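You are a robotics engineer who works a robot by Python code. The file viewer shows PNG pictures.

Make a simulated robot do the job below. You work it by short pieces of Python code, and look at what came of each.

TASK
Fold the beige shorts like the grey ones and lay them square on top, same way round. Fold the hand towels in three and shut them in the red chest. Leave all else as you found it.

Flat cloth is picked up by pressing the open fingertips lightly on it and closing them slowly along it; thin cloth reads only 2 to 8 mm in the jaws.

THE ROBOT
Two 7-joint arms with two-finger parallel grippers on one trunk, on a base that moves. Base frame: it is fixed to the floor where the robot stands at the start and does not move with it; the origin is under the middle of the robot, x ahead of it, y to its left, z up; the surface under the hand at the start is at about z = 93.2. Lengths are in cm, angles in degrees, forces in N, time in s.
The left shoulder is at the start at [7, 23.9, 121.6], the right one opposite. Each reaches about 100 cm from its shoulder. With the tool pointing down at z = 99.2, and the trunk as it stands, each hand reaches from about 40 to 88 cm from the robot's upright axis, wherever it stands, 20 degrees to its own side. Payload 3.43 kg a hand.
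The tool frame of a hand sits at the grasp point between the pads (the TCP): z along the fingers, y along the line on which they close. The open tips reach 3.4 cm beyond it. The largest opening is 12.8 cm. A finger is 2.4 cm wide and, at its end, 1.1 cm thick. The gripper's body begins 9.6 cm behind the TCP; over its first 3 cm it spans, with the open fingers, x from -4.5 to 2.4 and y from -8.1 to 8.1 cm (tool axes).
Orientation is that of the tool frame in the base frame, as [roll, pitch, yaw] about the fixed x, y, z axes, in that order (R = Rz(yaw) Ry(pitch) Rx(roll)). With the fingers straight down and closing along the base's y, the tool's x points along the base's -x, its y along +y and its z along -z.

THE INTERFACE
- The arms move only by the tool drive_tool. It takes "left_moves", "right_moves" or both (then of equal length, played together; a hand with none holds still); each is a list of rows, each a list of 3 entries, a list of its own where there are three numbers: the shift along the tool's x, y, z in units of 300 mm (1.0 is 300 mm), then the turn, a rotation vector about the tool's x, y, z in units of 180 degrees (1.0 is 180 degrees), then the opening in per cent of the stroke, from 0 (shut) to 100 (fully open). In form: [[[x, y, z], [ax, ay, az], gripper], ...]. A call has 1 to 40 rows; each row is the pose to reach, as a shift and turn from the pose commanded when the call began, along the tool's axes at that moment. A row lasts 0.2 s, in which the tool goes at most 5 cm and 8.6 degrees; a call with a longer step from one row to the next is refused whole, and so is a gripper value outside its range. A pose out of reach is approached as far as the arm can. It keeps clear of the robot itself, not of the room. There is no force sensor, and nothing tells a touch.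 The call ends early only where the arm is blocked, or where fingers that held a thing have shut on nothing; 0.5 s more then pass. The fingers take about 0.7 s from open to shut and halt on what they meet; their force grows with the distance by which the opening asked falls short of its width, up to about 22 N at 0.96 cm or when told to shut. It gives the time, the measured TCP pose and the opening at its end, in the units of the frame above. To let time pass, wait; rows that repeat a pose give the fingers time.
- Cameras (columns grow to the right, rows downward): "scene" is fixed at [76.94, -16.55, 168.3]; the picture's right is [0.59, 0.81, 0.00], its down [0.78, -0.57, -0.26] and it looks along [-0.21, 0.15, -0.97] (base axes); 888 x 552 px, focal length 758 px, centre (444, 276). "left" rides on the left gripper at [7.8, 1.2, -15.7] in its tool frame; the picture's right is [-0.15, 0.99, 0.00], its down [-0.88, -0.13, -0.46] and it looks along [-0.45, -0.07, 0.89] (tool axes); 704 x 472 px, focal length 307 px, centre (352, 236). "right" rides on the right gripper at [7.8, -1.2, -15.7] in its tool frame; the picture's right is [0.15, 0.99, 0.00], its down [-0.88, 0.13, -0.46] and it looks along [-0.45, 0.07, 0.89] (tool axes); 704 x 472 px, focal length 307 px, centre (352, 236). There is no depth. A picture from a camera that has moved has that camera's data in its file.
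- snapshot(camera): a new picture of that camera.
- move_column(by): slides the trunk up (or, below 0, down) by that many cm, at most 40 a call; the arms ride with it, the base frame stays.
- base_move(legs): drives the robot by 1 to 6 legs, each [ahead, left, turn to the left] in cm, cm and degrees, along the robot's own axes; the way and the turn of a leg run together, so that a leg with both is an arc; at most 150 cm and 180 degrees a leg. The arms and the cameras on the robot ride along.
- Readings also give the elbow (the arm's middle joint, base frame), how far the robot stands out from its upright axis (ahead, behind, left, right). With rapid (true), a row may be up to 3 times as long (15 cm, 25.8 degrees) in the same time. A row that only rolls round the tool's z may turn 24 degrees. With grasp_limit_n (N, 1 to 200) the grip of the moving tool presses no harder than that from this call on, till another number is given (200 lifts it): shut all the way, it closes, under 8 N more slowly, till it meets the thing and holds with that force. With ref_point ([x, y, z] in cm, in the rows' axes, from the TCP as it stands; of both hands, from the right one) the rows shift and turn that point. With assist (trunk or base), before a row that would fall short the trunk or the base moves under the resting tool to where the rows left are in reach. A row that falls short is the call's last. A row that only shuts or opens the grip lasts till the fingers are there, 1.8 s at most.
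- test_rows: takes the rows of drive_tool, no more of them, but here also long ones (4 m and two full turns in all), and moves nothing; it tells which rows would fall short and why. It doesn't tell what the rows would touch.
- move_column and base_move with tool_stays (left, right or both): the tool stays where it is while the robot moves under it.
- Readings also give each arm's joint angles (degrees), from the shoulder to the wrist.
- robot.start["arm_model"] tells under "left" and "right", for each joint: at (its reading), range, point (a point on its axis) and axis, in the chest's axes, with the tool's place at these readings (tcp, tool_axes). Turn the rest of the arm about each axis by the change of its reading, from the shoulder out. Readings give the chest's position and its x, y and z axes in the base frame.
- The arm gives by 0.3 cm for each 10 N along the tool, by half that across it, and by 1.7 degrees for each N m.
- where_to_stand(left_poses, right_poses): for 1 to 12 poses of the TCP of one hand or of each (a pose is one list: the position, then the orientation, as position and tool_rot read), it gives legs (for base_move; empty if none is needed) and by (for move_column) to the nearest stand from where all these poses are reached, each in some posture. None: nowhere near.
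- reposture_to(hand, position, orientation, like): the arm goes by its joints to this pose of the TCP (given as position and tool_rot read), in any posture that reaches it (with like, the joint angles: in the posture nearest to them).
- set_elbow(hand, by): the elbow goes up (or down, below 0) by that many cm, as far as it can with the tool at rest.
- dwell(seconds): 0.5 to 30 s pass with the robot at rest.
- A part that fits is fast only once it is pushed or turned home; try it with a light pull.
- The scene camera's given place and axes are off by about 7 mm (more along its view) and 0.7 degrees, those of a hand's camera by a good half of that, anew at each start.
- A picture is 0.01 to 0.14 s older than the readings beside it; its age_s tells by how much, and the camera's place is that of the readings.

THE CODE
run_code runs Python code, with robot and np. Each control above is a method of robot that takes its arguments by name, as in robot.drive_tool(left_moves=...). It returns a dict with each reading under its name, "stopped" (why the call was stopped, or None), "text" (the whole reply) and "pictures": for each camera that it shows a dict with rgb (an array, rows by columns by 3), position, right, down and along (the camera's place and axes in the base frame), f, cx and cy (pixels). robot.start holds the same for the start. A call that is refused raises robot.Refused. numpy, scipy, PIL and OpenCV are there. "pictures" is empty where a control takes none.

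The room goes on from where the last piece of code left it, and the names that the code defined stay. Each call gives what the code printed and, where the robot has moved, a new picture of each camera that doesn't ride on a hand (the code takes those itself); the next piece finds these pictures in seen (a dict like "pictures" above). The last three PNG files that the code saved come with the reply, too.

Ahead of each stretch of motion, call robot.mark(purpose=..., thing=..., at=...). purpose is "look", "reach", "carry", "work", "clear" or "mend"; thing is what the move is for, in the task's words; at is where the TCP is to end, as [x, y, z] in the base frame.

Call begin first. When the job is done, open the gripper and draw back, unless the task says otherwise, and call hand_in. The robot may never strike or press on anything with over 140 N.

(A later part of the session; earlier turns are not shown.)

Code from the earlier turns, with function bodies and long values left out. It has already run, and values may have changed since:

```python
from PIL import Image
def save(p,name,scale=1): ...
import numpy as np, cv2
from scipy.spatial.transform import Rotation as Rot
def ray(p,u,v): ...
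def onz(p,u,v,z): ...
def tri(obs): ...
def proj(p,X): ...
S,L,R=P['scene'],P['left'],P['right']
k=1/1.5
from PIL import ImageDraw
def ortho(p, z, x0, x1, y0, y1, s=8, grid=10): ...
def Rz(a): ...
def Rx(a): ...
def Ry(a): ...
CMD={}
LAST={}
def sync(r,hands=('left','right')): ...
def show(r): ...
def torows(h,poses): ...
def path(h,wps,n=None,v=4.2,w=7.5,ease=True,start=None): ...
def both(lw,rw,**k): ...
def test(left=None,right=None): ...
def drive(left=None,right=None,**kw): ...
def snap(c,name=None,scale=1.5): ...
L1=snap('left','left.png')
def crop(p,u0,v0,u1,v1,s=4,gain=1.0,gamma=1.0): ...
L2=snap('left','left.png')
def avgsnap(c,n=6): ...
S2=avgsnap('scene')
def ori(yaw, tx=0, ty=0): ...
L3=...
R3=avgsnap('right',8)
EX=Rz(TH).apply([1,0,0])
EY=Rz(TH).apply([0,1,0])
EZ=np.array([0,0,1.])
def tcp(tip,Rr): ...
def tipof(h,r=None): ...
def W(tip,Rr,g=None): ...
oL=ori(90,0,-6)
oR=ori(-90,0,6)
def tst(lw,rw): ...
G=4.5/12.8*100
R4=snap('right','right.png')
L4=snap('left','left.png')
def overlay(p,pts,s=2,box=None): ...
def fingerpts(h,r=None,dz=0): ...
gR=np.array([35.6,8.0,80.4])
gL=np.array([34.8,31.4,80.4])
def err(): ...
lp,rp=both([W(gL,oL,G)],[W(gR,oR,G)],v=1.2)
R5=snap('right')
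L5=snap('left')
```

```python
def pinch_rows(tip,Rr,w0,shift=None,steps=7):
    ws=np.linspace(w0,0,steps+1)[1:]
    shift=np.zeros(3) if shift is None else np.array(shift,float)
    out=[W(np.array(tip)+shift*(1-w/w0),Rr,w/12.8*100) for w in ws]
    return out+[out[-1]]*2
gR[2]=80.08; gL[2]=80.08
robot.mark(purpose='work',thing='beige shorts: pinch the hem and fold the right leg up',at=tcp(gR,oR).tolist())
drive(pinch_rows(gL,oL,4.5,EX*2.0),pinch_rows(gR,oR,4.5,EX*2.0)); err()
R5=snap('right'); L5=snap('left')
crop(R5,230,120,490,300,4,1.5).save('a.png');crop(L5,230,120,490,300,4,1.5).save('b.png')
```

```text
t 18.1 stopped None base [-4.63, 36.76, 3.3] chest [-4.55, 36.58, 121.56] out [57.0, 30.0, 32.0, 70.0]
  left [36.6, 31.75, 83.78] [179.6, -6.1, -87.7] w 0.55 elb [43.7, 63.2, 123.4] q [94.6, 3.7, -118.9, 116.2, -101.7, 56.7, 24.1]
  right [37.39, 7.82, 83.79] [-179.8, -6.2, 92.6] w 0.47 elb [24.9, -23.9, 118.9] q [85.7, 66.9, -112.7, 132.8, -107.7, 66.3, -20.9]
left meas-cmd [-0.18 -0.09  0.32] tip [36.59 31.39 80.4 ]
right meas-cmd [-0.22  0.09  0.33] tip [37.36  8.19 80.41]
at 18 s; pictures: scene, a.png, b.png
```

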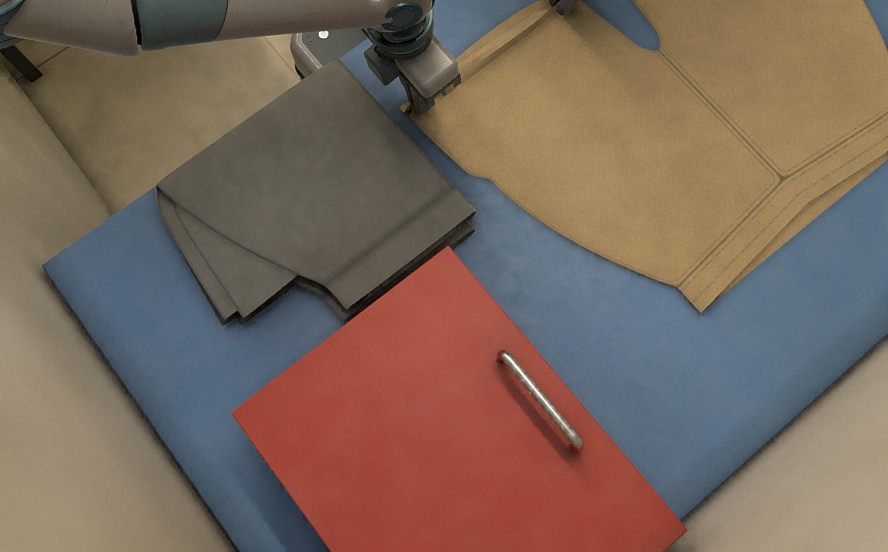

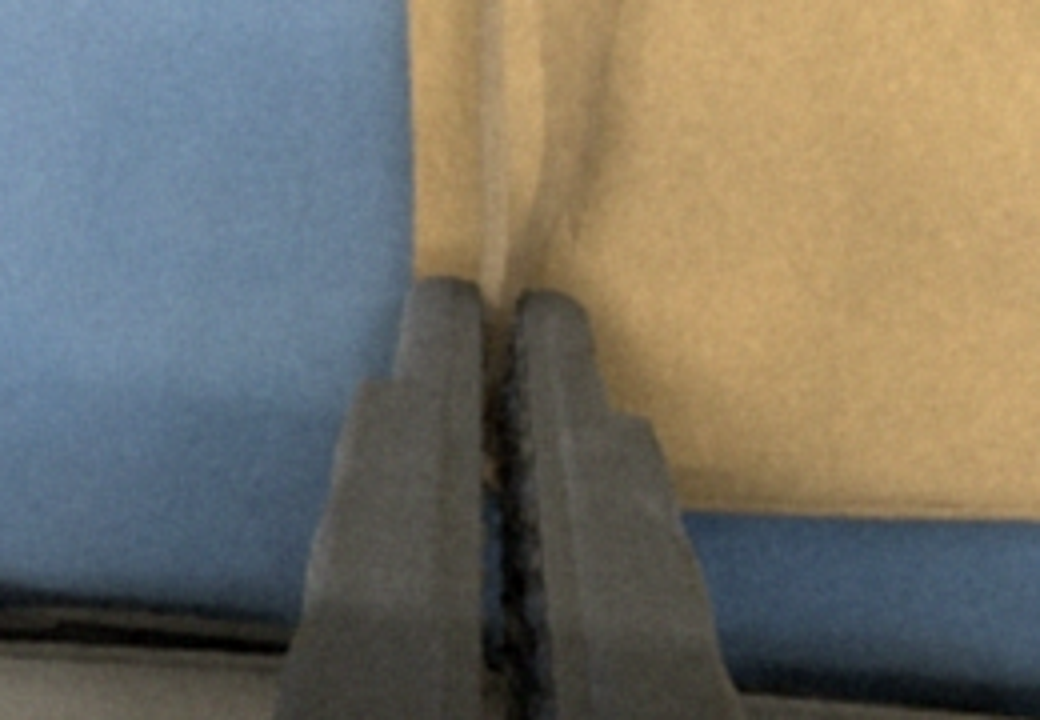

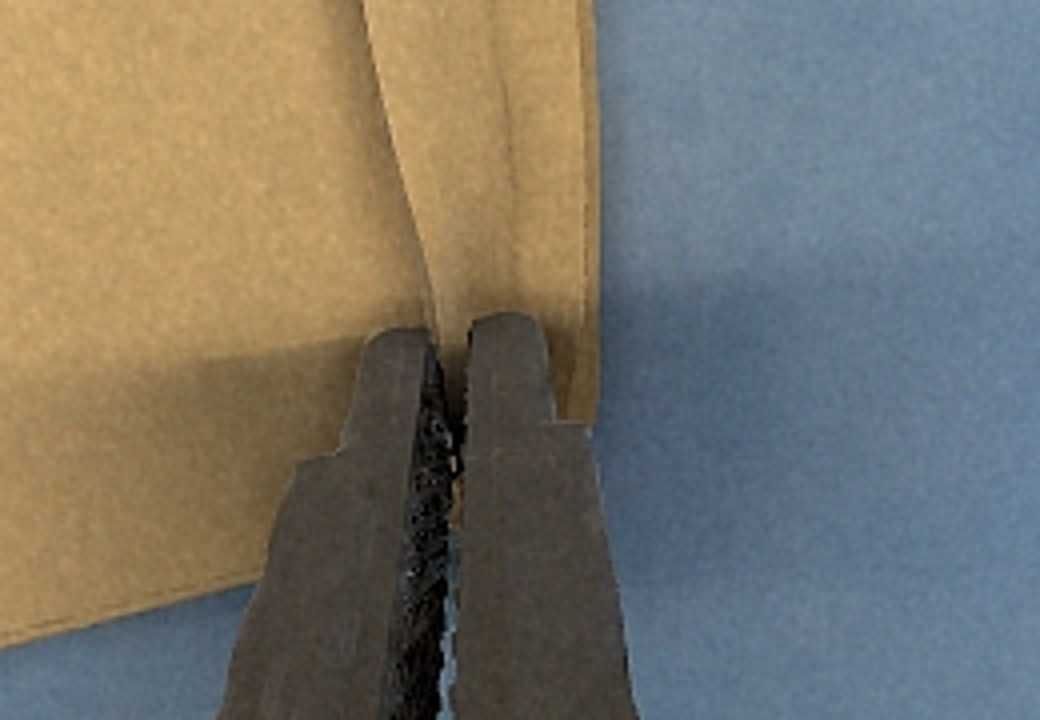

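```python
tR=gR+EX*2.0; tL=gL+EX*2.0
def arc(t,yaw,ty,D,H,tx_end=-10,zend=1.6,dirn=None,g=0):
    dirn=EX if dirn is None else dirn
    return [W(t+dirn*D*a+EZ*h,ori(yaw,tx,ty),g) for a,h,tx in [(0.05,0.22*H,0),(0.2,0.66*H,0),(0.5,H,tx_end*0.5),(0.8,0.68*H,tx_end),(1,zend,tx_end)]]
robot.mark(purpose='work',thing='beige shorts: fold the right leg up',at=(tR+EX*28.5+EZ*5).tolist())
lp,rp=both(arc(tL,90,-6,28.5,11),arc(tR,-90,6,28.5,11),v=2.6)
print(len(lp)); r=test(lp,rp)
if 'every row is in reach' in r['text']:
    drive(lp,rp); err()
    R5=snap('right','right.png'); L5=snap('left','left.png')
```

```text
16
every row is in reach
t 21.9 stopped None base [-4.63, 36.76, 3.3] chest [-4.24, 36.58, 121.53] out [81.0, 30.0, 30.0, 55.0]
  left [65.75, 32.98, 85.14] [169.9, -6.2, -87.6] w 0.55 elb [43.2, 55.8, 116.7] q [84.6, -5.8, -106.8, 40.8, -69.4, 78.1, -47.7]
  right [66.59, 8.97, 85.1] [-170.0, -6.1, 92.3] w 0.47 elb [40.9, -7.4, 117.9] q [85.5, 36.0, -103.7, 64.6, -76.2, 79.4, -63.5]
left meas-cmd [-0.1  -0.07  0.13] tip [65.17 32.59 81.81]
right meas-cmd [-0.09  0.02  0.09] tip [65.99  9.3  81.77]
at 22 s; pictures: scene, right.png, left.png
```

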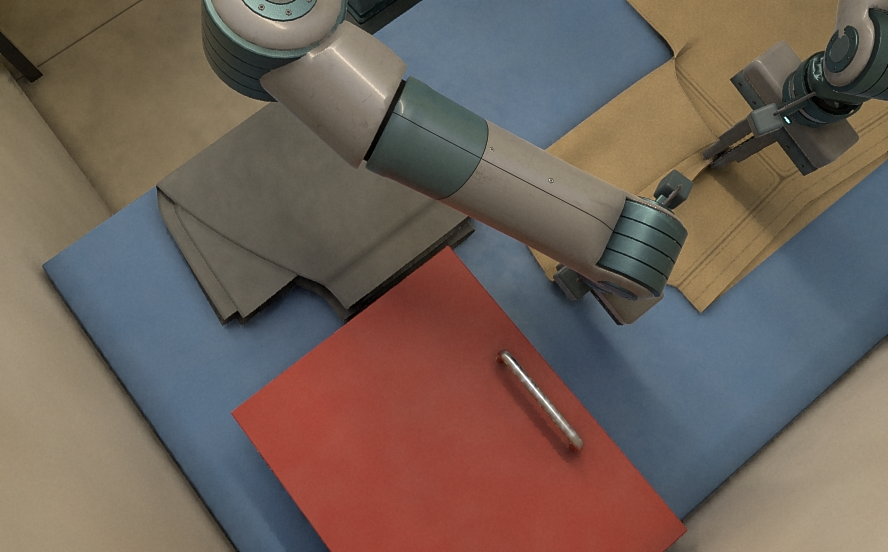

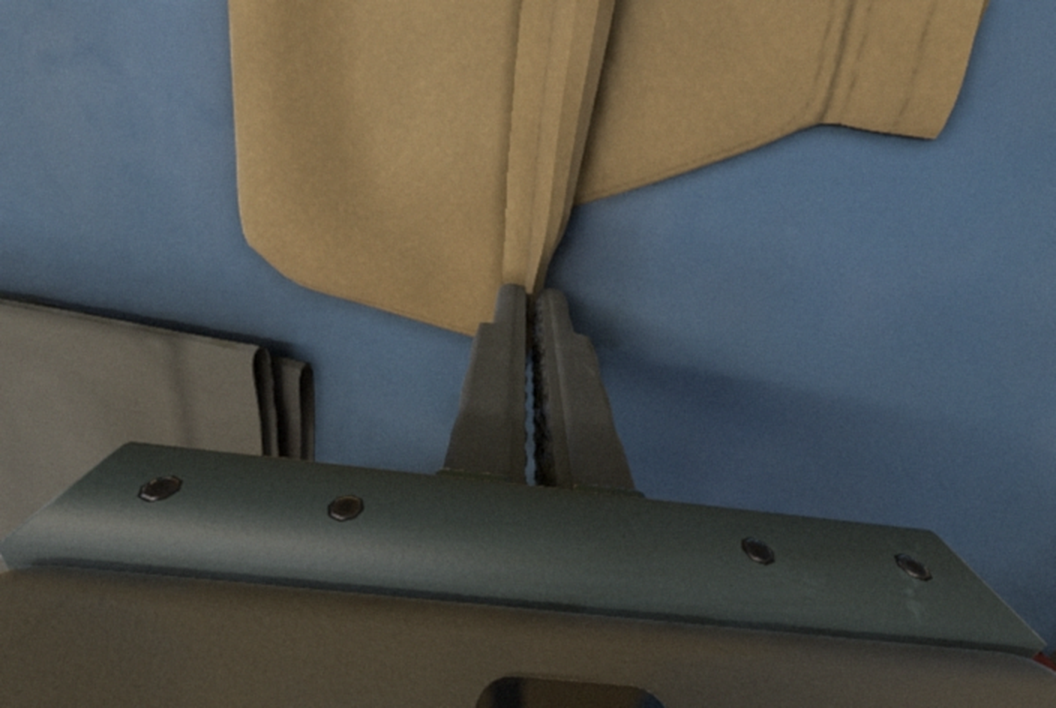

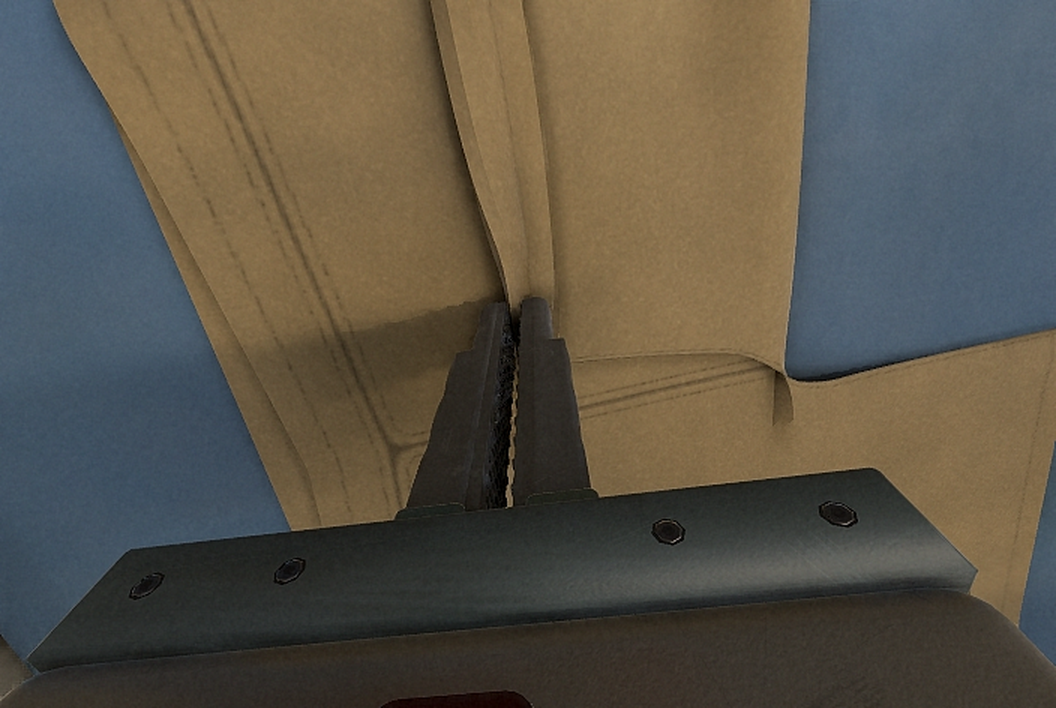

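```python
R5=avgsnap('right',8)
crop(R5,130,205,240,310,11,2.4,0.7).rotate(180).save('a.png')
ortho(R5,81,45,85,0,30,s=24,grid=5).save('b.png')
ortho(L5,81,45,85,15,50,s=24,grid=5).save('c.png')
```

```text
at 22 s; pictures: a.png, b.png, c.png
```

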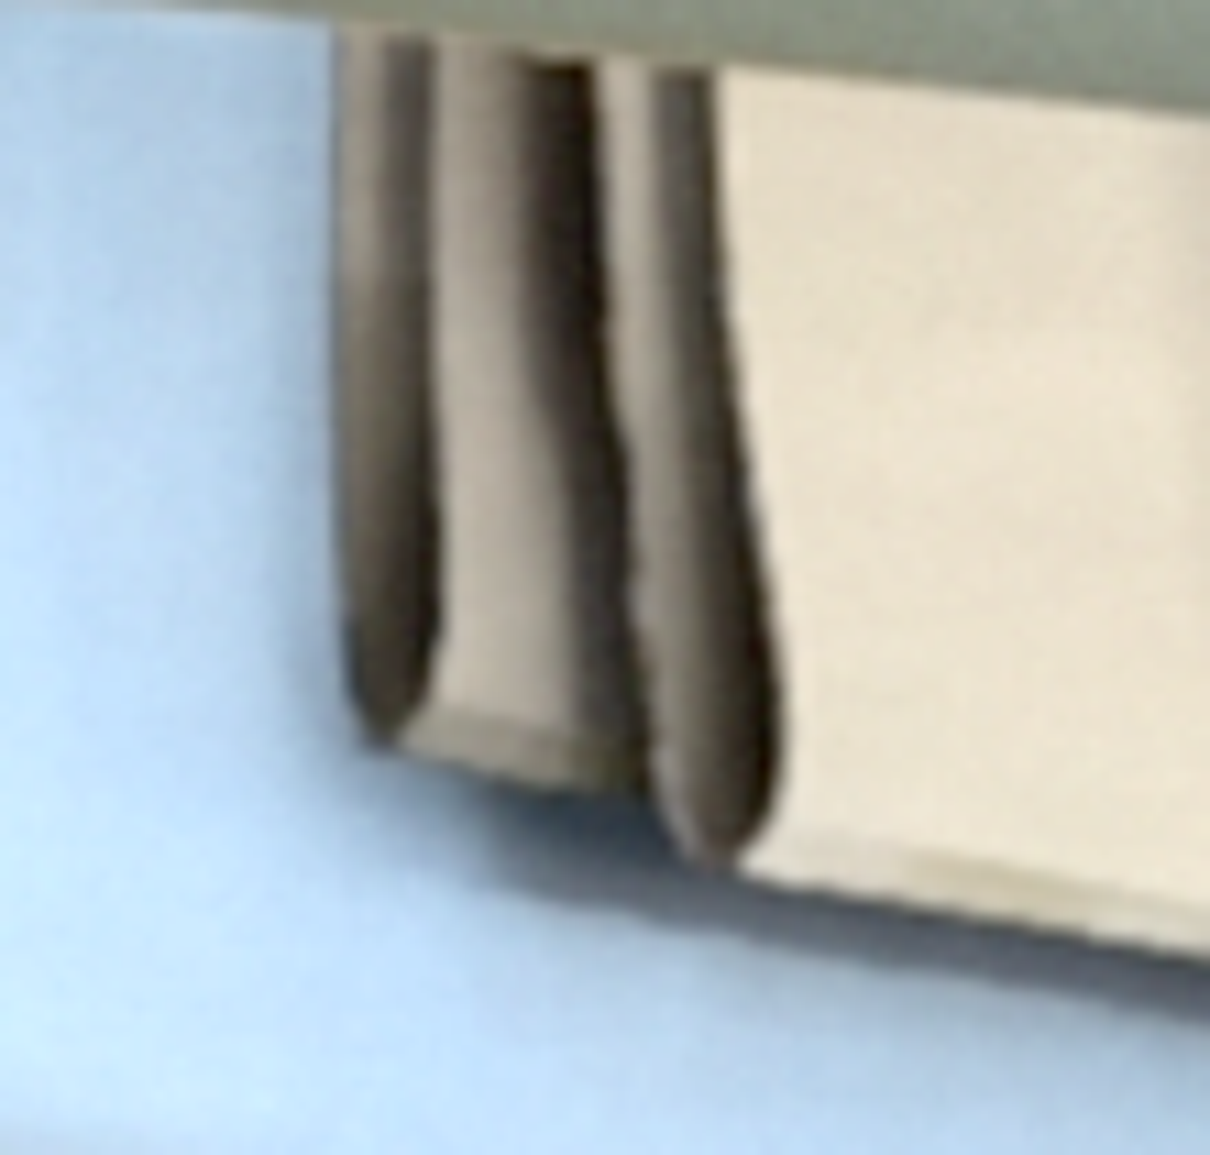

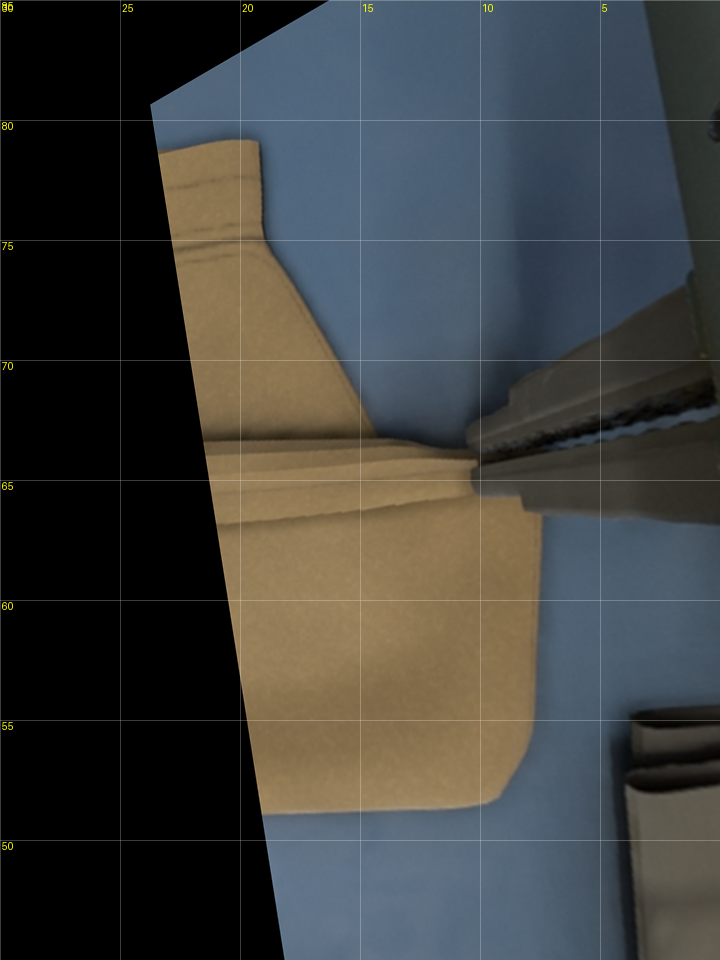

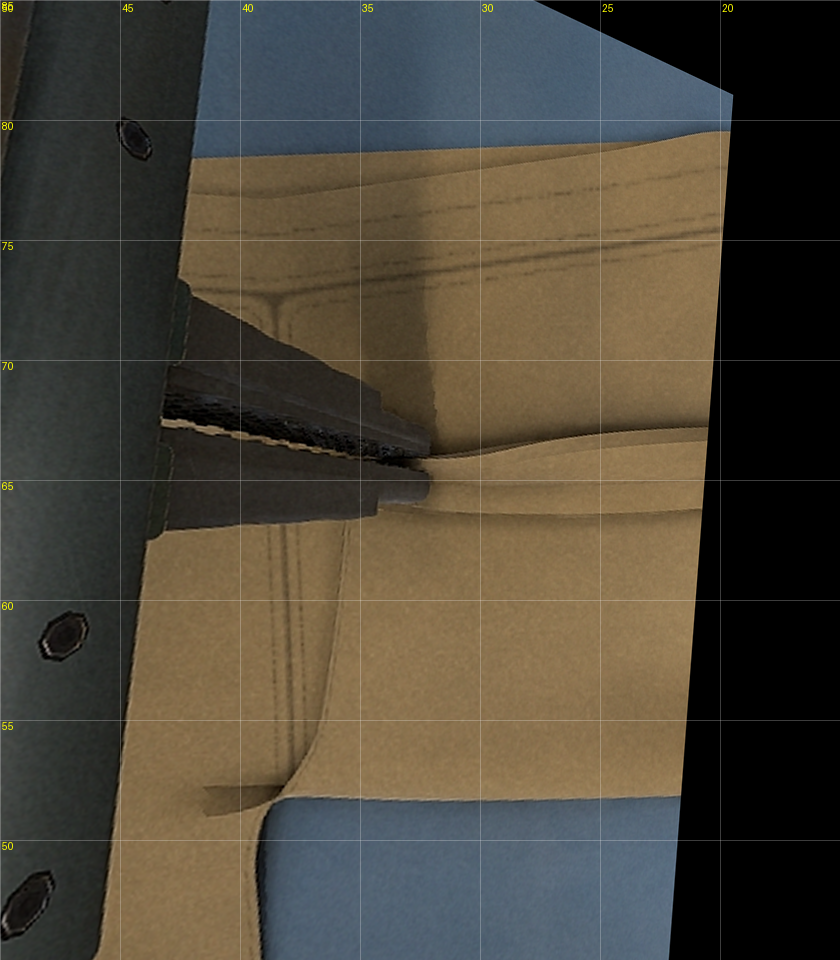

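```python
robot.mark(purpose='mend',thing='beige shorts: lay the right leg back flat',at=tcp(tR,oR).tolist())
def back(t,yaw,ty,D,H):
    return [W(t+EX*D*a+EZ*h,ori(yaw,tx,ty),0) for a,h,tx in [(0.8,0.68*H,-10),(0.5,H,-5),(0.2,0.66*H,0),(0.03,0.2*H,0),(-0.01,0.3,0)]]
lp,rp=both(back(tL,90,-6,28.5,11),back(tR,-90,6,28.5,11),v=2.8)
def spread(h,Rr,w1,shift,steps=5):
    t=CMD_tip
    return [W(t+np.array(shift)*(i+1)/steps,Rr,w1*(i+1)/steps/12.8*100) for i in range(steps)]
for P_,Rr,t in ((lp,oL,tL),(rp,oR,tR)):
    e=t-EX*0.285+EZ*0.25
    P_+= [W(e-EX*2.2*(i+1)/4,Rr,(1.5+3.5*i/3)/12.8*100) for i in range(4)]
    P_+= [W(e-EX*2.4+EZ*z,Rr,42) for z in (0.3,2,4.5,6)]
drive(lp,rp); err()
R6=snap('right','right.png'); L6=snap('left','left.png')
```

```text
t 27.2 stopped None base [-4.63, 36.76, 3.3] chest [-4.45, 36.53, 121.71] out [57.0, 30.0, 32.0, 71.0]
  left [34.04, 31.7, 89.82] [179.9, -5.8, -87.5] w 5.42 elb [43.2, 62.9, 128.7] q [101.2, 3.4, -115.2, 122.8, -97.0, 58.2, 28.8]
  right [34.84, 7.53, 89.81] [-179.8, -6.2, 92.3] w 5.38 elb [22.3, -25.4, 121.2] q [92.0, 71.1, -110.0, 140.3, -101.6, 72.3, -19.2]
left meas-cmd [-0.06 -0.03  0.11] tip [34.05 31.36 86.44]
right meas-cmd [-0.09 -0.09  0.1 ] tip [34.81  7.9  86.43]
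at 27 s; pictures: scene, right.png, left.png
```

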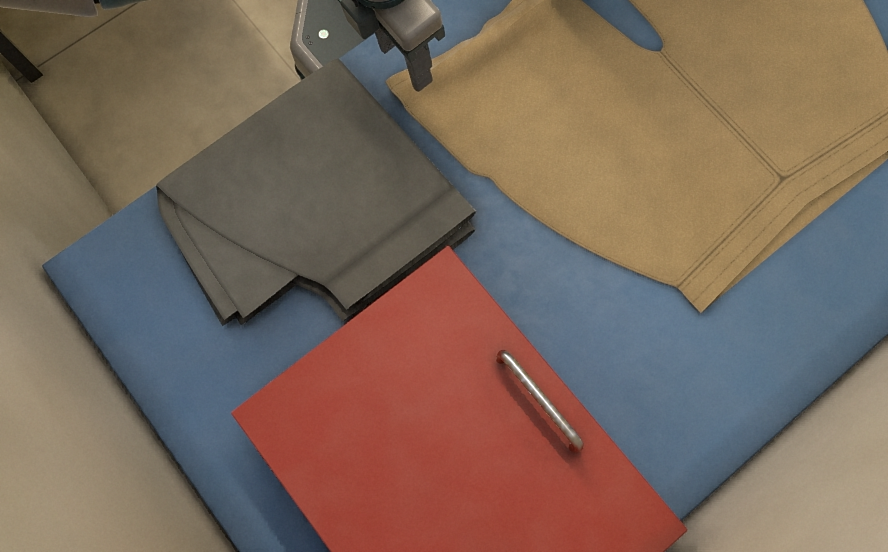

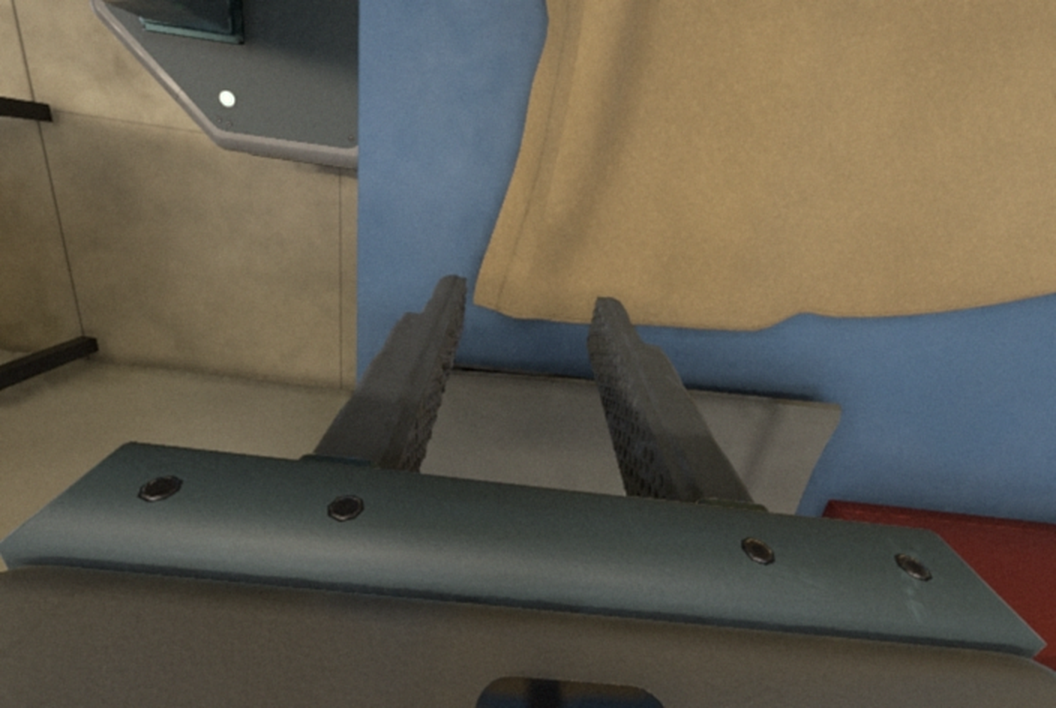

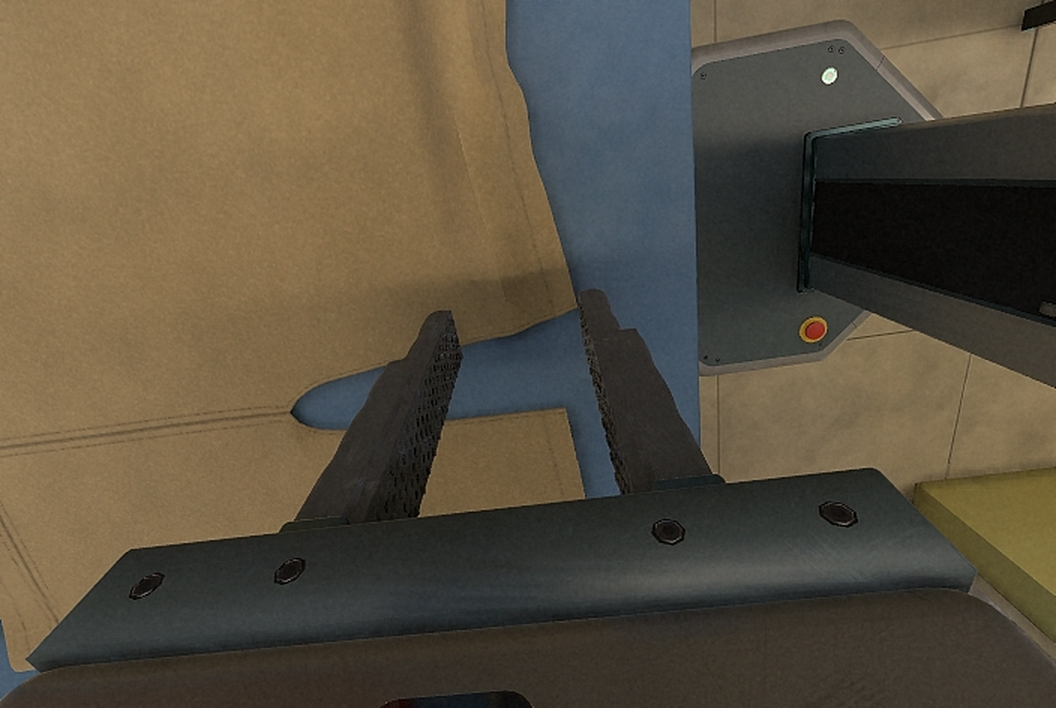

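```python
from scipy.optimize import least_squares
AM=robot.start['arm_model']
def _rm(a,t):
    a=np.asarray(a)/np.linalg.norm(a);K=np.array([[0,-a[2],a[1]],[a[2],0,-a[0]],[-a[1],a[0],0]])
    return np.eye(3)+np.sin(t)*K+(1-np.cos(t))*K@K
def fk(h,q):
    m=AM[h];Rm=np.eye(3);t=np.zeros(3);pts=[]
    for i in range(7):
        p=np.array(m['point'][i]);pts.append(Rm@p+t)
        Ri=_rm(m['axis'][i],np.radians(q[i]-m['at'][i]));t=Rm@(p-Ri@p)+t;Rm=Rm@Ri
    return Rm@np.array(m['tcp'])+t,Rm@np.array(m['tool_axes']).T,pts
def swivel(h,pts):
    S_,E,Wr=pts[1],pts[3],pts[5];u=(Wr-S_)/np.linalg.norm(Wr-S_);e=(E-S_)-u*((E-S_)@u)
    o=np.cross([0,0,1],u)*(1 if h=='left' else -1);o/=np.linalg.norm(o);up=np.cross(u,o)*(1 if h=='left' else -1)
    return np.degrees(np.arctan2(e@up,e@o))
def ik(h,p,Rr,stand,q0,sw=15):
    bx,by,ps,cz=stand;B=Rz(ps);pl=B.inv().apply(np.array(p)-[bx+0.2,by,cz]);Rl_=(B.inv()*Rr).as_matrix()
    rg=np.array(AM[h]['range'])
    def f(q):
        x,M,pts=fk(h,q)
        return np.r_[x-pl,Rot.from_matrix(M.T@Rl_).as_rotvec()*30,0.004*(swivel(h,pts)-sw),0.001*(q-q0)]
    s=least_squares(f,np.clip(q0,rg[:,0]+3.1,rg[:,1]-3.1),bounds=(rg[:,0]+3,rg[:,1]-3),max_nfev=40)
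    x,M,pts=fk(h,s.x);w=lambda a:B.apply(a)+[bx+0.2,by,cz]
    return s.x,np.linalg.norm(s.fun[:6]),[w(pts[1]),w(pts[3]),w(pts[5]),w(x)]
def segd(A,B_):
    t=np.linspace(0,1,9)[:,None]
    a=np.vstack([A[i]+(A[i+1]-A[i])*t for i in range(3)]);b=np.vstack([B_[i]+(B_[i+1]-B_[i])*t for i in range(3)])
    return np.linalg.norm(a[:,None]-b[None],axis=-1).min()
def chk(stand,lw,rw,verbose=True,ql=None,qr=None):
    ql=np.array(LAST['left_joint angles'] if ql is None else ql);qr=np.array(LAST['right_joint angles'] if qr is None else qr)
    n=len(lw or rw)
    for i in range(n):
        s=''
        if lw: ql,el,A=ik('left',lw[i][0],lw[i][1],stand,ql); s+=f'L e{el:.1f} q{np.round(ql).astype(int)} elb{np.round(A[1])} '
        if rw: qr,er,B_=ik('right',rw[i][0],rw[i][1],stand,qr); s+=f'R e{er:.1f} q{np.round(qr).astype(int)} elb{np.round(B_[1])} '
        if lw and rw: s+=f'gap {segd(A,B_):.0f}'
        print(s)
    return ql,qr
for h in ('left','right'): print(swivel(h,fk(h,LAST[h+'_joint angles'])[2]),swivel(h,fk(h,AM[h]['at'])[2]))
far=[W((75.8,56.5,80.7),ori(0,20)),W((76.4,41,95),ori(0,20)),W((76.6,36,95),ori(0,20)),W((77.2,23.5,82),ori(0,20,10)),W((77.4,17,81.5),ori(0,20,-5))]
near=[W((31.8,66.3,80.3),ori(0)),W((32.9,42,105),ori(0)),W((33.3,33,104),ori(0)),W((34.2,9.5,82),ori(0,0,10)),W((34.4,4,81.5),ori(0,0,-5))]
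for st in [(-4,66,-25,121.6),(-4,42,-25,121.6),(-3,60,-32,121.6)]:
    print(st); chk(st,far,near)
```

```text
24.78424173568733 5.322911755866201
11.038022892724598 1.3013544587344592
(-4, 66, -25, 121.6)
L e0.0 q[  89   29 -115   79 -107   62  -94] elb[ 55.  85. 120.] R e0.0 q[  81   -9 -107  111 -104   79  -84] elb[ 33.  33. 115.] gap 23
L e0.0 q[  95   10 -105   56  -97   76 -104] elb[ 53.  71. 125.] R e0.0 q[ 111   26  -97  124  -72   82 -112] elb[ 19.  11. 136.] gap 30
L e0.0 q[  93    0 -105   40  -95   76 -110] elb[ 50.  64. 124.] R e0.0 q[ 113   36 -104  122  -74   81 -125] elb[ 13.   7. 135.] gap 30
L e9.0 q[  79  -20  -96   10 -113   68 -119] elb[ 40.  53. 114.] R e0.6 q[  75   55  -88   94  -90   78 -169] elb[  1.   0. 115.] gap 35
L e9.2 q[  76  -20  -69   10 -134   58 -118] elb[ 40.  53. 113.] R e0.0 q[  86   54 -105   95  -99   73 -164] elb[  3.   0. 119.] gap 34
(-4, 42, -25, 121.6)
L e0.0 q[  91   58 -116   95 -113   58 -104] elb[ 50.  82. 121.] R e10.3 q[  49  -20  -90   99 -128   96  -95] elb[26. 21. 96.] gap 23
L e0.0 q[ 101   42 -110   91 -102   73 -101] elb[ 54.  71. 127.] R e0.0 q[106  -7 -86 112 -74  86 -88] elb[ 32.   8. 134.] gap 23
L e0.0 q[ 100   36 -109   86 -101   74 -100] elb[ 54.  66. 127.] R e0.0 q[108   5 -92 119 -74  81 -95] elb[ 29.  -0. 135.] gap 30
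L e0.0 q[  85   10 -108   52 -105   75 -106] elb[ 52.  47. 117.] R e0.0 q[  89   38 -112  117  -94   63 -130] elb[ 14. -19. 120.] gap 36
L e0.0 q[  84   10 -107   52 -103   62 -102] elb[ 52.  47. 117.] R e0.0 q[  90   36 -113  118 -104   74 -123] elb[ 15. -19. 121.] gap 36
(-3, 60, -32, 121.6)
L e0.0 q[  90   47 -115   94 -114   64  -89] elb[ 57.  85. 120.] R e0.0 q[  64  -20  -97  102 -113   97  -92] elb[ 29.  33. 104.] gap 20
L e0.0 q[  98   30 -108   79 -100   76  -94] elb[ 58.  73. 126.] R e0.0 q[ 107   11  -90  120  -73   84 -107] elb[ 22.  10. 134.] gap 33
L e0.0 q[  97   23 -106   70  -99   77  -96] elb[ 57.  67. 126.] R e0.0 q[ 110   22  -98  120  -74   81 -119] elb[ 15.   5. 135.] gap 33
L e2.5 q[  79  -11 -101   10 -106   73 -121] elb[ 44.  46. 114.] R e0.0 q[  89   43 -109   97  -83   67 -164] elb[  4.  -4. 120.] gap 34
L e2.5 q[  78  -11  -92   10 -107   62 -118] elb[ 44.  46. 113.] R e0.0 q[  89   42 -111   99  -98   72 -156] elb[  4.  -4. 120.] gap 34
at 27 s; pictures: none, as the robot has not moved
```

```python
def base(): return np.array(LAST['robot x, y, heading'],float)
def leg_to(x,y,ps,frm=None):
    b=base() if frm is None else frm; d=Rz(-b[2]).apply([x-b[0],y-b[1],0])[:2]; th=np.radians(ps-b[2])
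    V=np.eye(2) if abs(th)<1e-4 else np.array([[np.sin(th),-(1-np.cos(th))],[1-np.cos(th),np.sin(th)]])/th
    a=np.linalg.solve(V,d); return [float(a[0]),float(a[1]),float(ps-b[2])]
def pre(wp,st):
    """pose to take now so that riding with the base to stand st brings the tool to wp"""
    b=base(); Q=Rz(b[2]-st[2])
    return (Q.apply(np.array(wp[0])-[st[0],st[1],0])+[b[0],b[1],0],Q*wp[1],wp[2])
def goto(x,y,ps,**kw):
    r=robot.base_move(legs=[leg_to(x,y,ps)],**kw)
    if r['stopped']: print(r['text'])
    show(r); sync(r); return r
st=(-4,66,-25)
G=3.3/12.8*100
hl=W((74.5,55.5,89),ori(0,20),G); hr=W((32,65,89),ori(0),G)
pl,pr=pre(hl,st),pre(hr,st); print(pl[0],pr[0],leg_to(*st))
lp,rp=both([((48,50,99),ori(58,8)),pl],[((35,22,97),ori(-45)),pr]); print(len(lp))
r=test(lp,rp)
chk((*base(),121.6),lp[::3]+[lp[-1]],rp[::3]+[rp[-1]]);
```

```text
[68.47 64.14 92.19] [27.54 52.95 92.4 ] [-4.935370888289551, 29.131099152922538, -28.3]
20
every row is in reach
L e0.0 q[  96    8 -109  123  -97   67   22] elb[ 43.  66. 125.] R e0.0 q[  98   68 -116  140 -100   71  -21] elb[ 24. -24. 123.] gap 24
L e0.0 q[  98   15 -106  124  -94   71    9] elb[ 42.  71. 127.] R e0.4 q[ 107   59 -121  141  -95   69  -26] elb[ 29. -20. 127.] gap 25
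L e0.0 q[ 102   23 -105  123  -91   74  -12] elb[ 40.  77. 129.] R e0.4 q[ 109   46 -116  141  -90   71  -33] elb[ 36. -14. 131.] gap 26
L e0.0 q[ 104   30 -106  118  -92   76  -36] elb[ 37.  82. 130.] R e0.0 q[ 104   32 -108  138  -90   74  -43] elb[ 42.  -5. 130.] gap 25
L e0.0 q[ 102   33 -108  108  -96   77  -59] elb[ 36.  84. 129.] R e0.0 q[ 101   17 -104  133  -90   75  -56] elb[ 45.   6. 129.] gap 25
L e0.0 q[  99   33 -109   97 -101   76  -77] elb[ 37.  84. 127.] R e0.0 q[  99    4 -103  126  -90   74  -69] elb[ 46.  16. 128.] gap 28
L e0.0 q[  95   31 -109   88 -105   73  -90] elb[ 37.  83. 124.] R e0.0 q[  97   -6 -104  118  -91   74  -80] elb[ 45.  23. 126.] gap 24
L e0.0 q[  94   31 -108   84 -106   72  -94] elb[ 38.  82. 123.] R e0.0 q[  96   -9 -104  116  -91   74  -84] elb[ 44.  25. 126.] gap 22
at 27 s; pictures: scene
```

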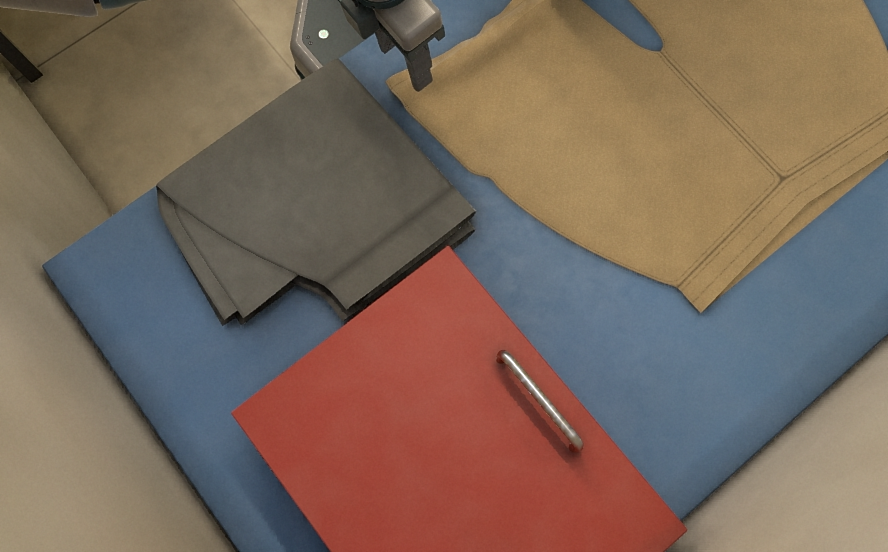

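```python
robot.mark(purpose='reach',thing='beige shorts, left waist corner and left hem corner',at=hl[0].tolist())
r=drive(lp,rp)
if not r['stopped']:
    goto(*st)
    L7=snap('left'); R7=snap('right')
    ortho(L7,80.7,60,92,40,85,s=22,grid=5).save('a.png')
    ortho(R7,80.6,22,60,35,85,s=22,grid=5).save('b.png')
```

```text
t 32.5 stopped None base [-4.63, 36.76, 3.3] chest [-4.35, 36.92, 121.31] out [78.0, 30.0, 50.0, 31.0]
  left [68.4, 64.08, 92.31] [180.0, 20.0, -149.4] w 3.43 elb [38.3, 80.4, 129.3] q [104.4, 27.3, -125.4, 86.5, -96.6, 60.9, -90.4]
  right [27.41, 52.89, 92.5] [-179.8, 0.0, -149.4] w 3.28 elb [44.6, 25.0, 123.8] q [94.2, -8.6, -101.4, 116.8, -91.9, 77.7, -82.3]
t 34.7 stopped None base [-4.45, 65.48, -25.0] chest [-3.89, 65.3, 121.31] out [78.0, 30.0, 50.0, 31.0]
  left [73.0, 54.88, 92.38] [179.9, 20.0, -177.6] w 3.43 elb [54.3, 83.6, 129.3] q [104.5, 27.2, -125.4, 86.6, -96.6, 61.0, -90.2]
  right [31.69, 64.35, 92.49] [-179.9, 0.0, -177.5] w 3.28 elb [33.7, 31.8, 123.7] q [94.2, -8.5, -101.5, 116.8, -92.0, 77.6, -82.4]
at 35 s; pictures: scene, a.png, b.png
```

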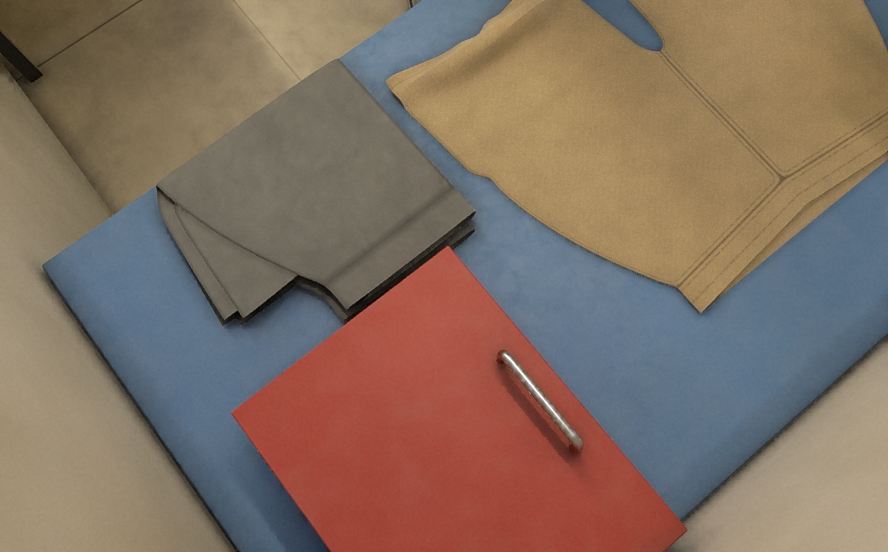

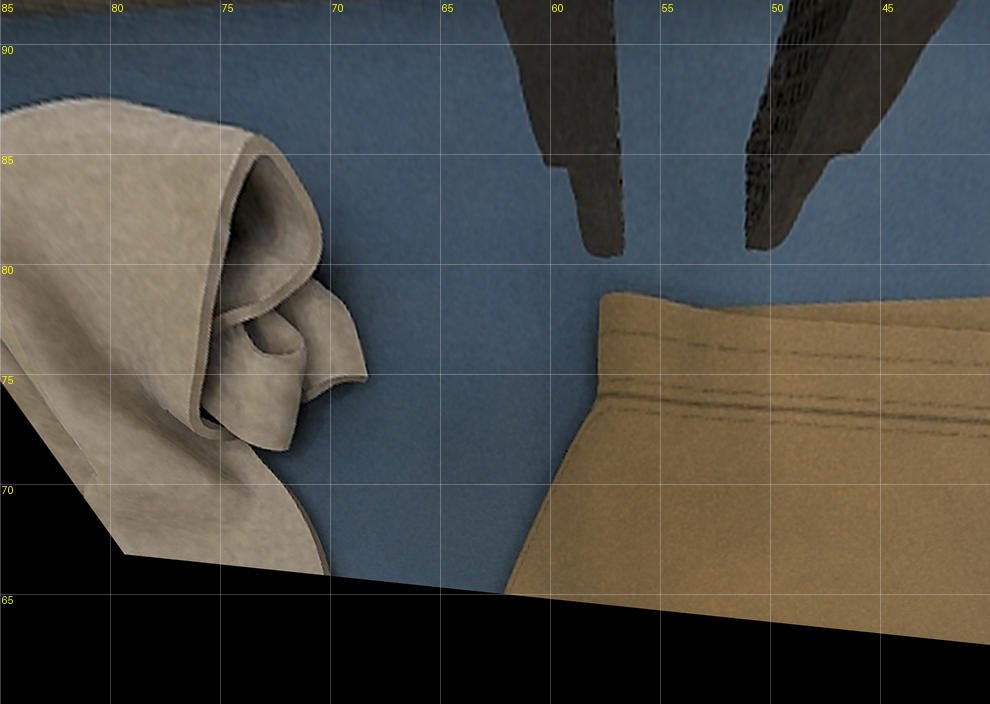

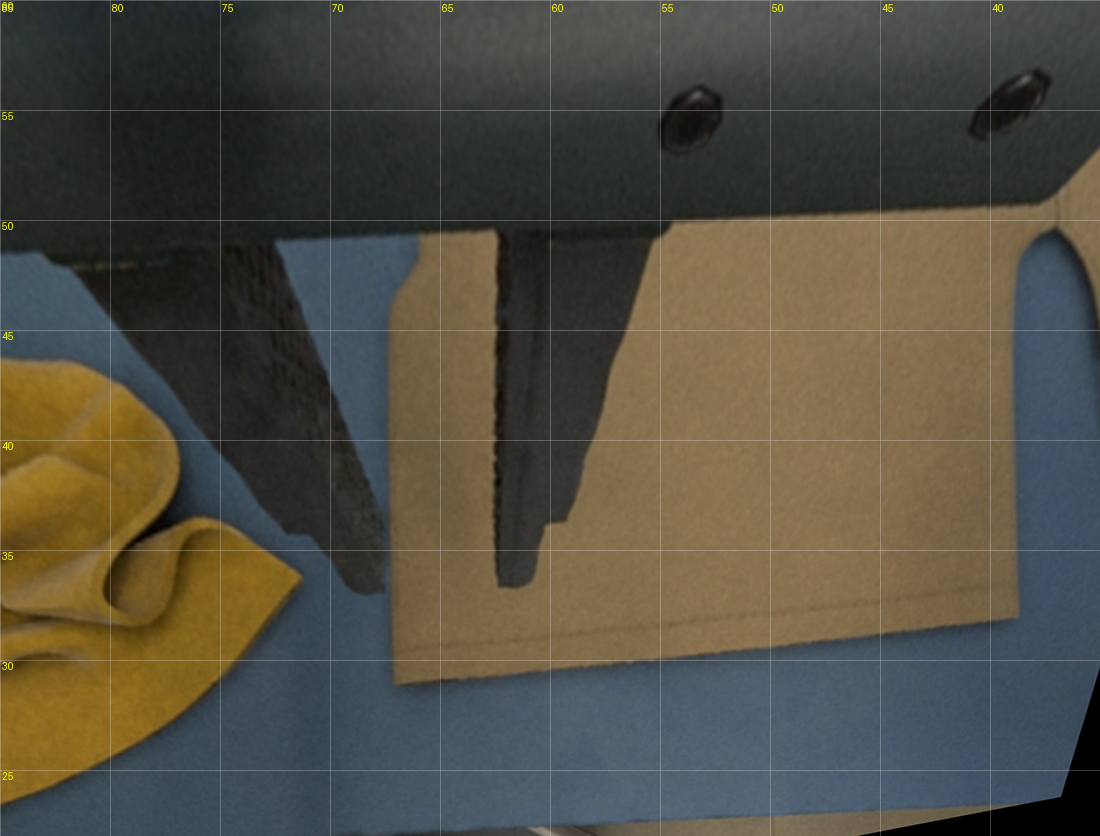

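```python
CAL={'left':(0.43,-0.55),'right':(0.0,0.15)}
def fix(p,c):
    if c in CAL and not p.get('fixed'):
        p=dict(p); p['position']=np.array(p['position'])+CAL[c][0]*np.array(p['right'])+CAL[c][1]*np.array(p['down']); p['fixed']=True
    return p
def snap(c,name=None,scale=1.5):
    p=fix(robot.snapshot(camera=c)['pictures'][c],c)
    if name: save(p,name,scale)
    return p
L,L1,L2,L3,L4,L7=[fix(p,'left') for p in (L,L1,L2,L3,L4,L7)]; R7=fix(R7,'right')
def give(h): return LAST[h+'_position'][2]-CMD[h][0][2]
def settle(hands,lo=0.10,tries=3):
    for i in range(tries):
        a={h:[(CMD[h][0]-EZ*0.25,CMD[h][1],CMD[h][2])] for h in hands if give(h)<lo}
        if not a: break
        drive(**a)
    print('give',{h:round(give(h),2) for h in hands})
def pinch_here(h,w0,shift=None,steps=5):
    p,Rr,g=CMD[h]; shift=np.zeros(3) if shift is None else np.array(shift,float)
    ws=np.r_[w0,np.linspace(w0,0,steps+1)[1:],0]; fr=np.r_[np.linspace(0,1,steps+1)[1:],1,1]
    return [(p+shift*f,Rr,w/12.8*100) for w,f in zip(ws,fr)]
oF=ori(0,20); oN=ori(0)
gF=np.array([75.5,55.95,80.45]); gN=np.array([31.1,64.95,80.05])
robot.mark(purpose='reach',thing='beige shorts, left waist corner and left hem corner',at=tcp(gF,oF).tolist())
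lp,rp=both([W(gF+EZ*2,oF,G),W(gF,oF,G)],[W(gN+EZ*2,oN,G),W(gN,oN,G)],v=1.8)
drive(lp,rp); settle(['left','right']); err()
L8=snap('left'); R8=snap('right')
robot.mark(purpose='work',thing='beige shorts: pinch the side seam',at=tcp(gF,oF).tolist())
drive(pinch_here('left',3.3,-EY*1.4),pinch_here('right',3.3,-EY*1.4)); err()
L9=snap('left'); R9=snap('right')
def tile(ims,cols=2):
    w=max(i.width for i in ims);h=max(i.height for i in ims);rows=(len(ims)+cols-1)//cols
    o=Image.new('RGB',(w*cols,h*rows))
    for j,i in enumerate(ims): o.paste(i,((j%cols)*w,(j//cols)*h))
    return o
def tipcrop(p,s=3,gain=1.5): return crop(p,240,120,480,290,s,gain)
tile([tipcrop(p) for p in (L8,R8,L9,R9)]).save('a.png')
```

```text
t 37.2 stopped None base [-4.44, 65.53, -24.9] chest [-3.9, 65.54, 121.32] out [79.0, 30.0, 50.0, 31.0]
  left [74.43, 56.05, 83.91] [-179.6, 20.1, -177.5] w 3.08 elb [55.0, 83.5, 122.6] q [94.5, 27.6, -123.1, 81.1, -103.7, 57.4, -90.5]
  right [31.16, 65.17, 83.65] [-179.6, 0.0, -177.5] w 3.28 elb [34.0, 33.3, 117.6] q [86.4, -10.6, -110.4, 113.5, -101.7, 74.0, -81.0]
give {'left': np.float64(0.27), 'right': np.float64(0.2)}
left meas-cmd [0.09 0.15 0.27] tip [75.6  56.08 80.72]
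right meas-cmd [0.06 0.22 0.2 ] tip [31.16 65.15 80.25]
t 43.8 stopped None base [-4.43, 65.53, -24.9] chest [-3.92, 65.57, 121.32] out [79.0, 30.0, 49.0, 31.0]
  left [74.49, 54.73, 83.94] [-179.6, 20.2, -177.4] w 0.86 elb [55.0, 82.2, 122.4] q [94.0, 25.9, -122.6, 79.3, -103.2, 57.7, -90.7]
  right [31.23, 63.86, 83.68] [179.9, 0.0, -177.3] w 0.0 elb [33.7, 31.8, 117.7] q [86.6, -8.5, -110.6, 114.9, -102.1, 73.4, -81.9]
left meas-cmd [0.09 0.23 0.3 ] tip [75.66 54.76 80.75]
right meas-cmd [0.07 0.31 0.23] tip [31.23 63.87 80.28]
at 44 s; pictures: scene, a.png
```

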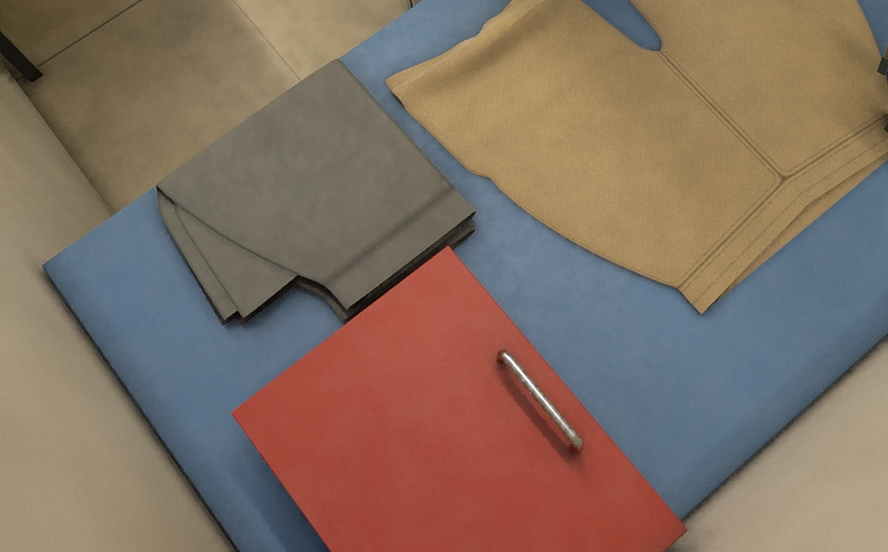

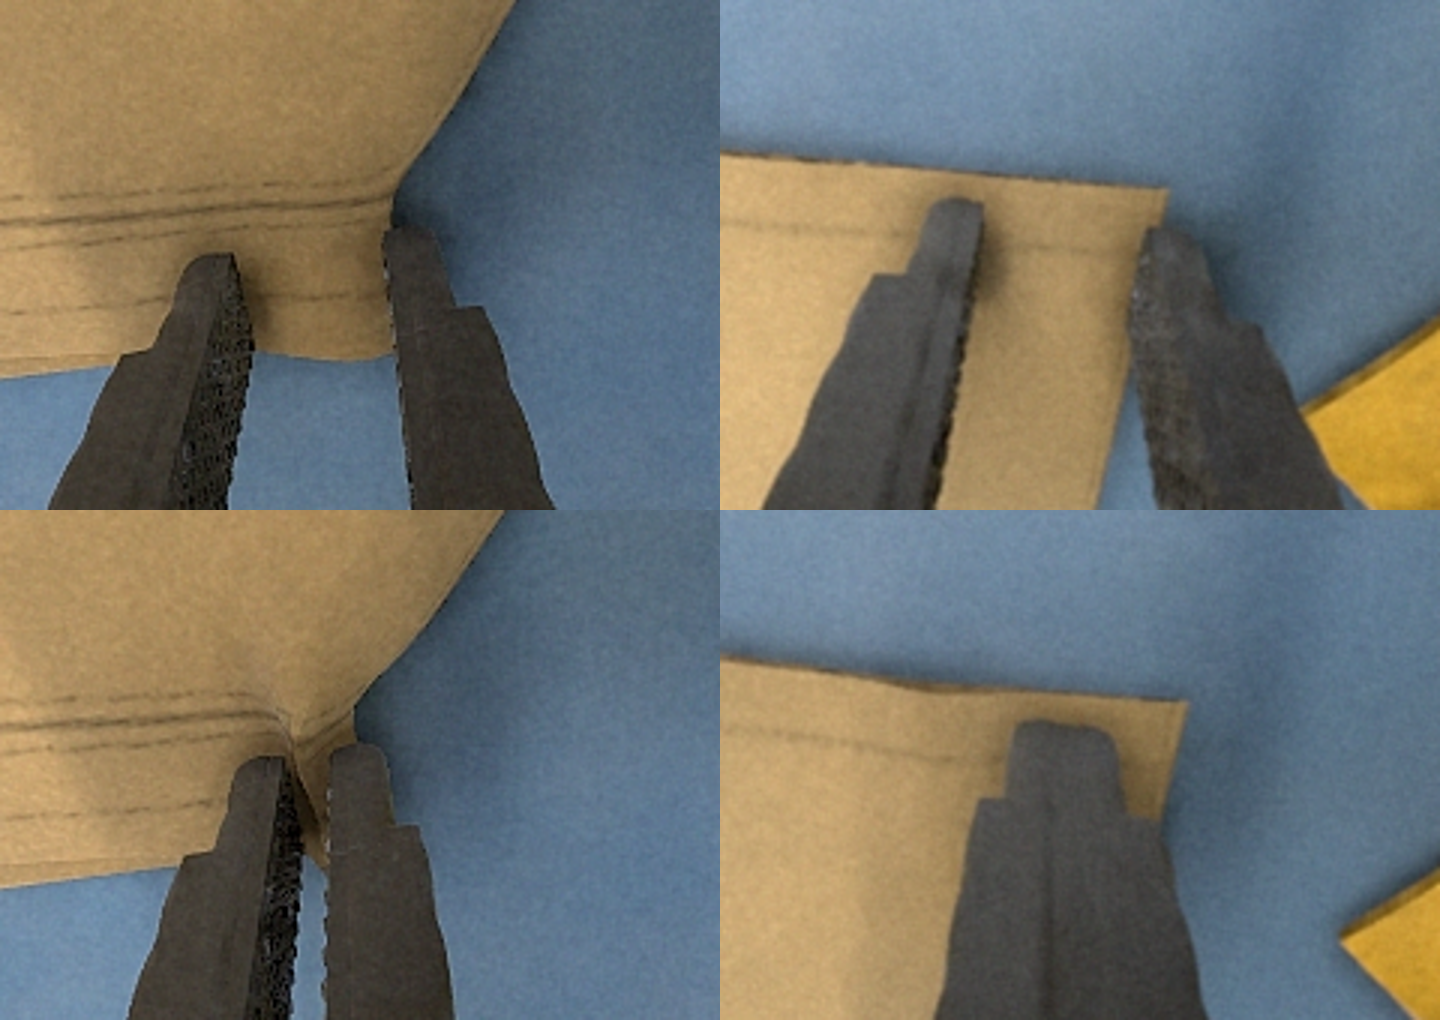

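```python
G45=4.5/12.8*100
print(onz(R9,240+(1187-720)/3,120+(703-510)/3,80.5))
robot.mark(purpose='mend',thing='beige shorts: grip the left hem corner anew',at=[31.3,62.9,83.4])
gN=np.array([31.2,62.85,79.98])
drive(right=[W([31.1,63.5,81.0],oN,0),W([31.1,63.2,81.4],oN,20),W(gN+EZ*1.4,oN,G45),W(gN+EZ*0.8,oN,G45),W(gN,oN,G45)]); err()
R8=snap('right')
drive(right=pinch_here('right',4.5,-EY*1.9,steps=7)); err()
R9=snap('right')
tile([tipcrop(p) for p in (R8,R9)]).save('a.png')
```

```text
[28.98 66.28 80.5 ]
t 45.3 stopped None base [-4.43, 65.52, -24.9] chest [-3.94, 65.52, 121.34] out [79.0, 30.0, 49.0, 31.0]
  left [74.49, 54.69, 83.95] [-179.6, 20.2, -177.4] w 0.86 elb [55.0, 82.2, 122.4] q [94.0, 25.9, -122.6, 79.3, -103.2, 57.7, -90.6]
  right [31.23, 63.05, 83.68] [-179.9, -0.1, -177.5] w 4.49 elb [33.5, 31.1, 117.8] q [86.7, -7.6, -110.7, 115.4, -102.2, 73.4, -82.1]
left meas-cmd [0.09 0.19 0.31] tip [75.66 54.72 80.76]
right meas-cmd [0.03 0.2  0.3 ] tip [31.22 63.04 80.28]
t 52.3 stopped None base [-4.43, 65.53, -24.9] chest [-3.93, 65.56, 121.32] out [79.0, 30.0, 49.0, 30.0]
  left [74.5, 54.7, 83.94] [-179.5, 20.2, -177.4] w 0.86 elb [55.0, 82.2, 122.4] q [94.0, 25.9, -122.6, 79.3, -103.2, 57.7, -90.7]
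  right [31.31, 61.26, 83.68] [179.9, 0.1, -177.4] w 0.66 elb [33.0, 29.2, 118.0] q [87.0, -5.0, -111.1, 117.1, -102.9, 72.9, -83.0]
left meas-cmd [0.1 0.2 0.3] tip [75.67 54.72 80.75]
right meas-cmd [0.03 0.31 0.3 ] tip [31.32 61.27 80.28]
at 52 s; pictures: scene, a.png
```

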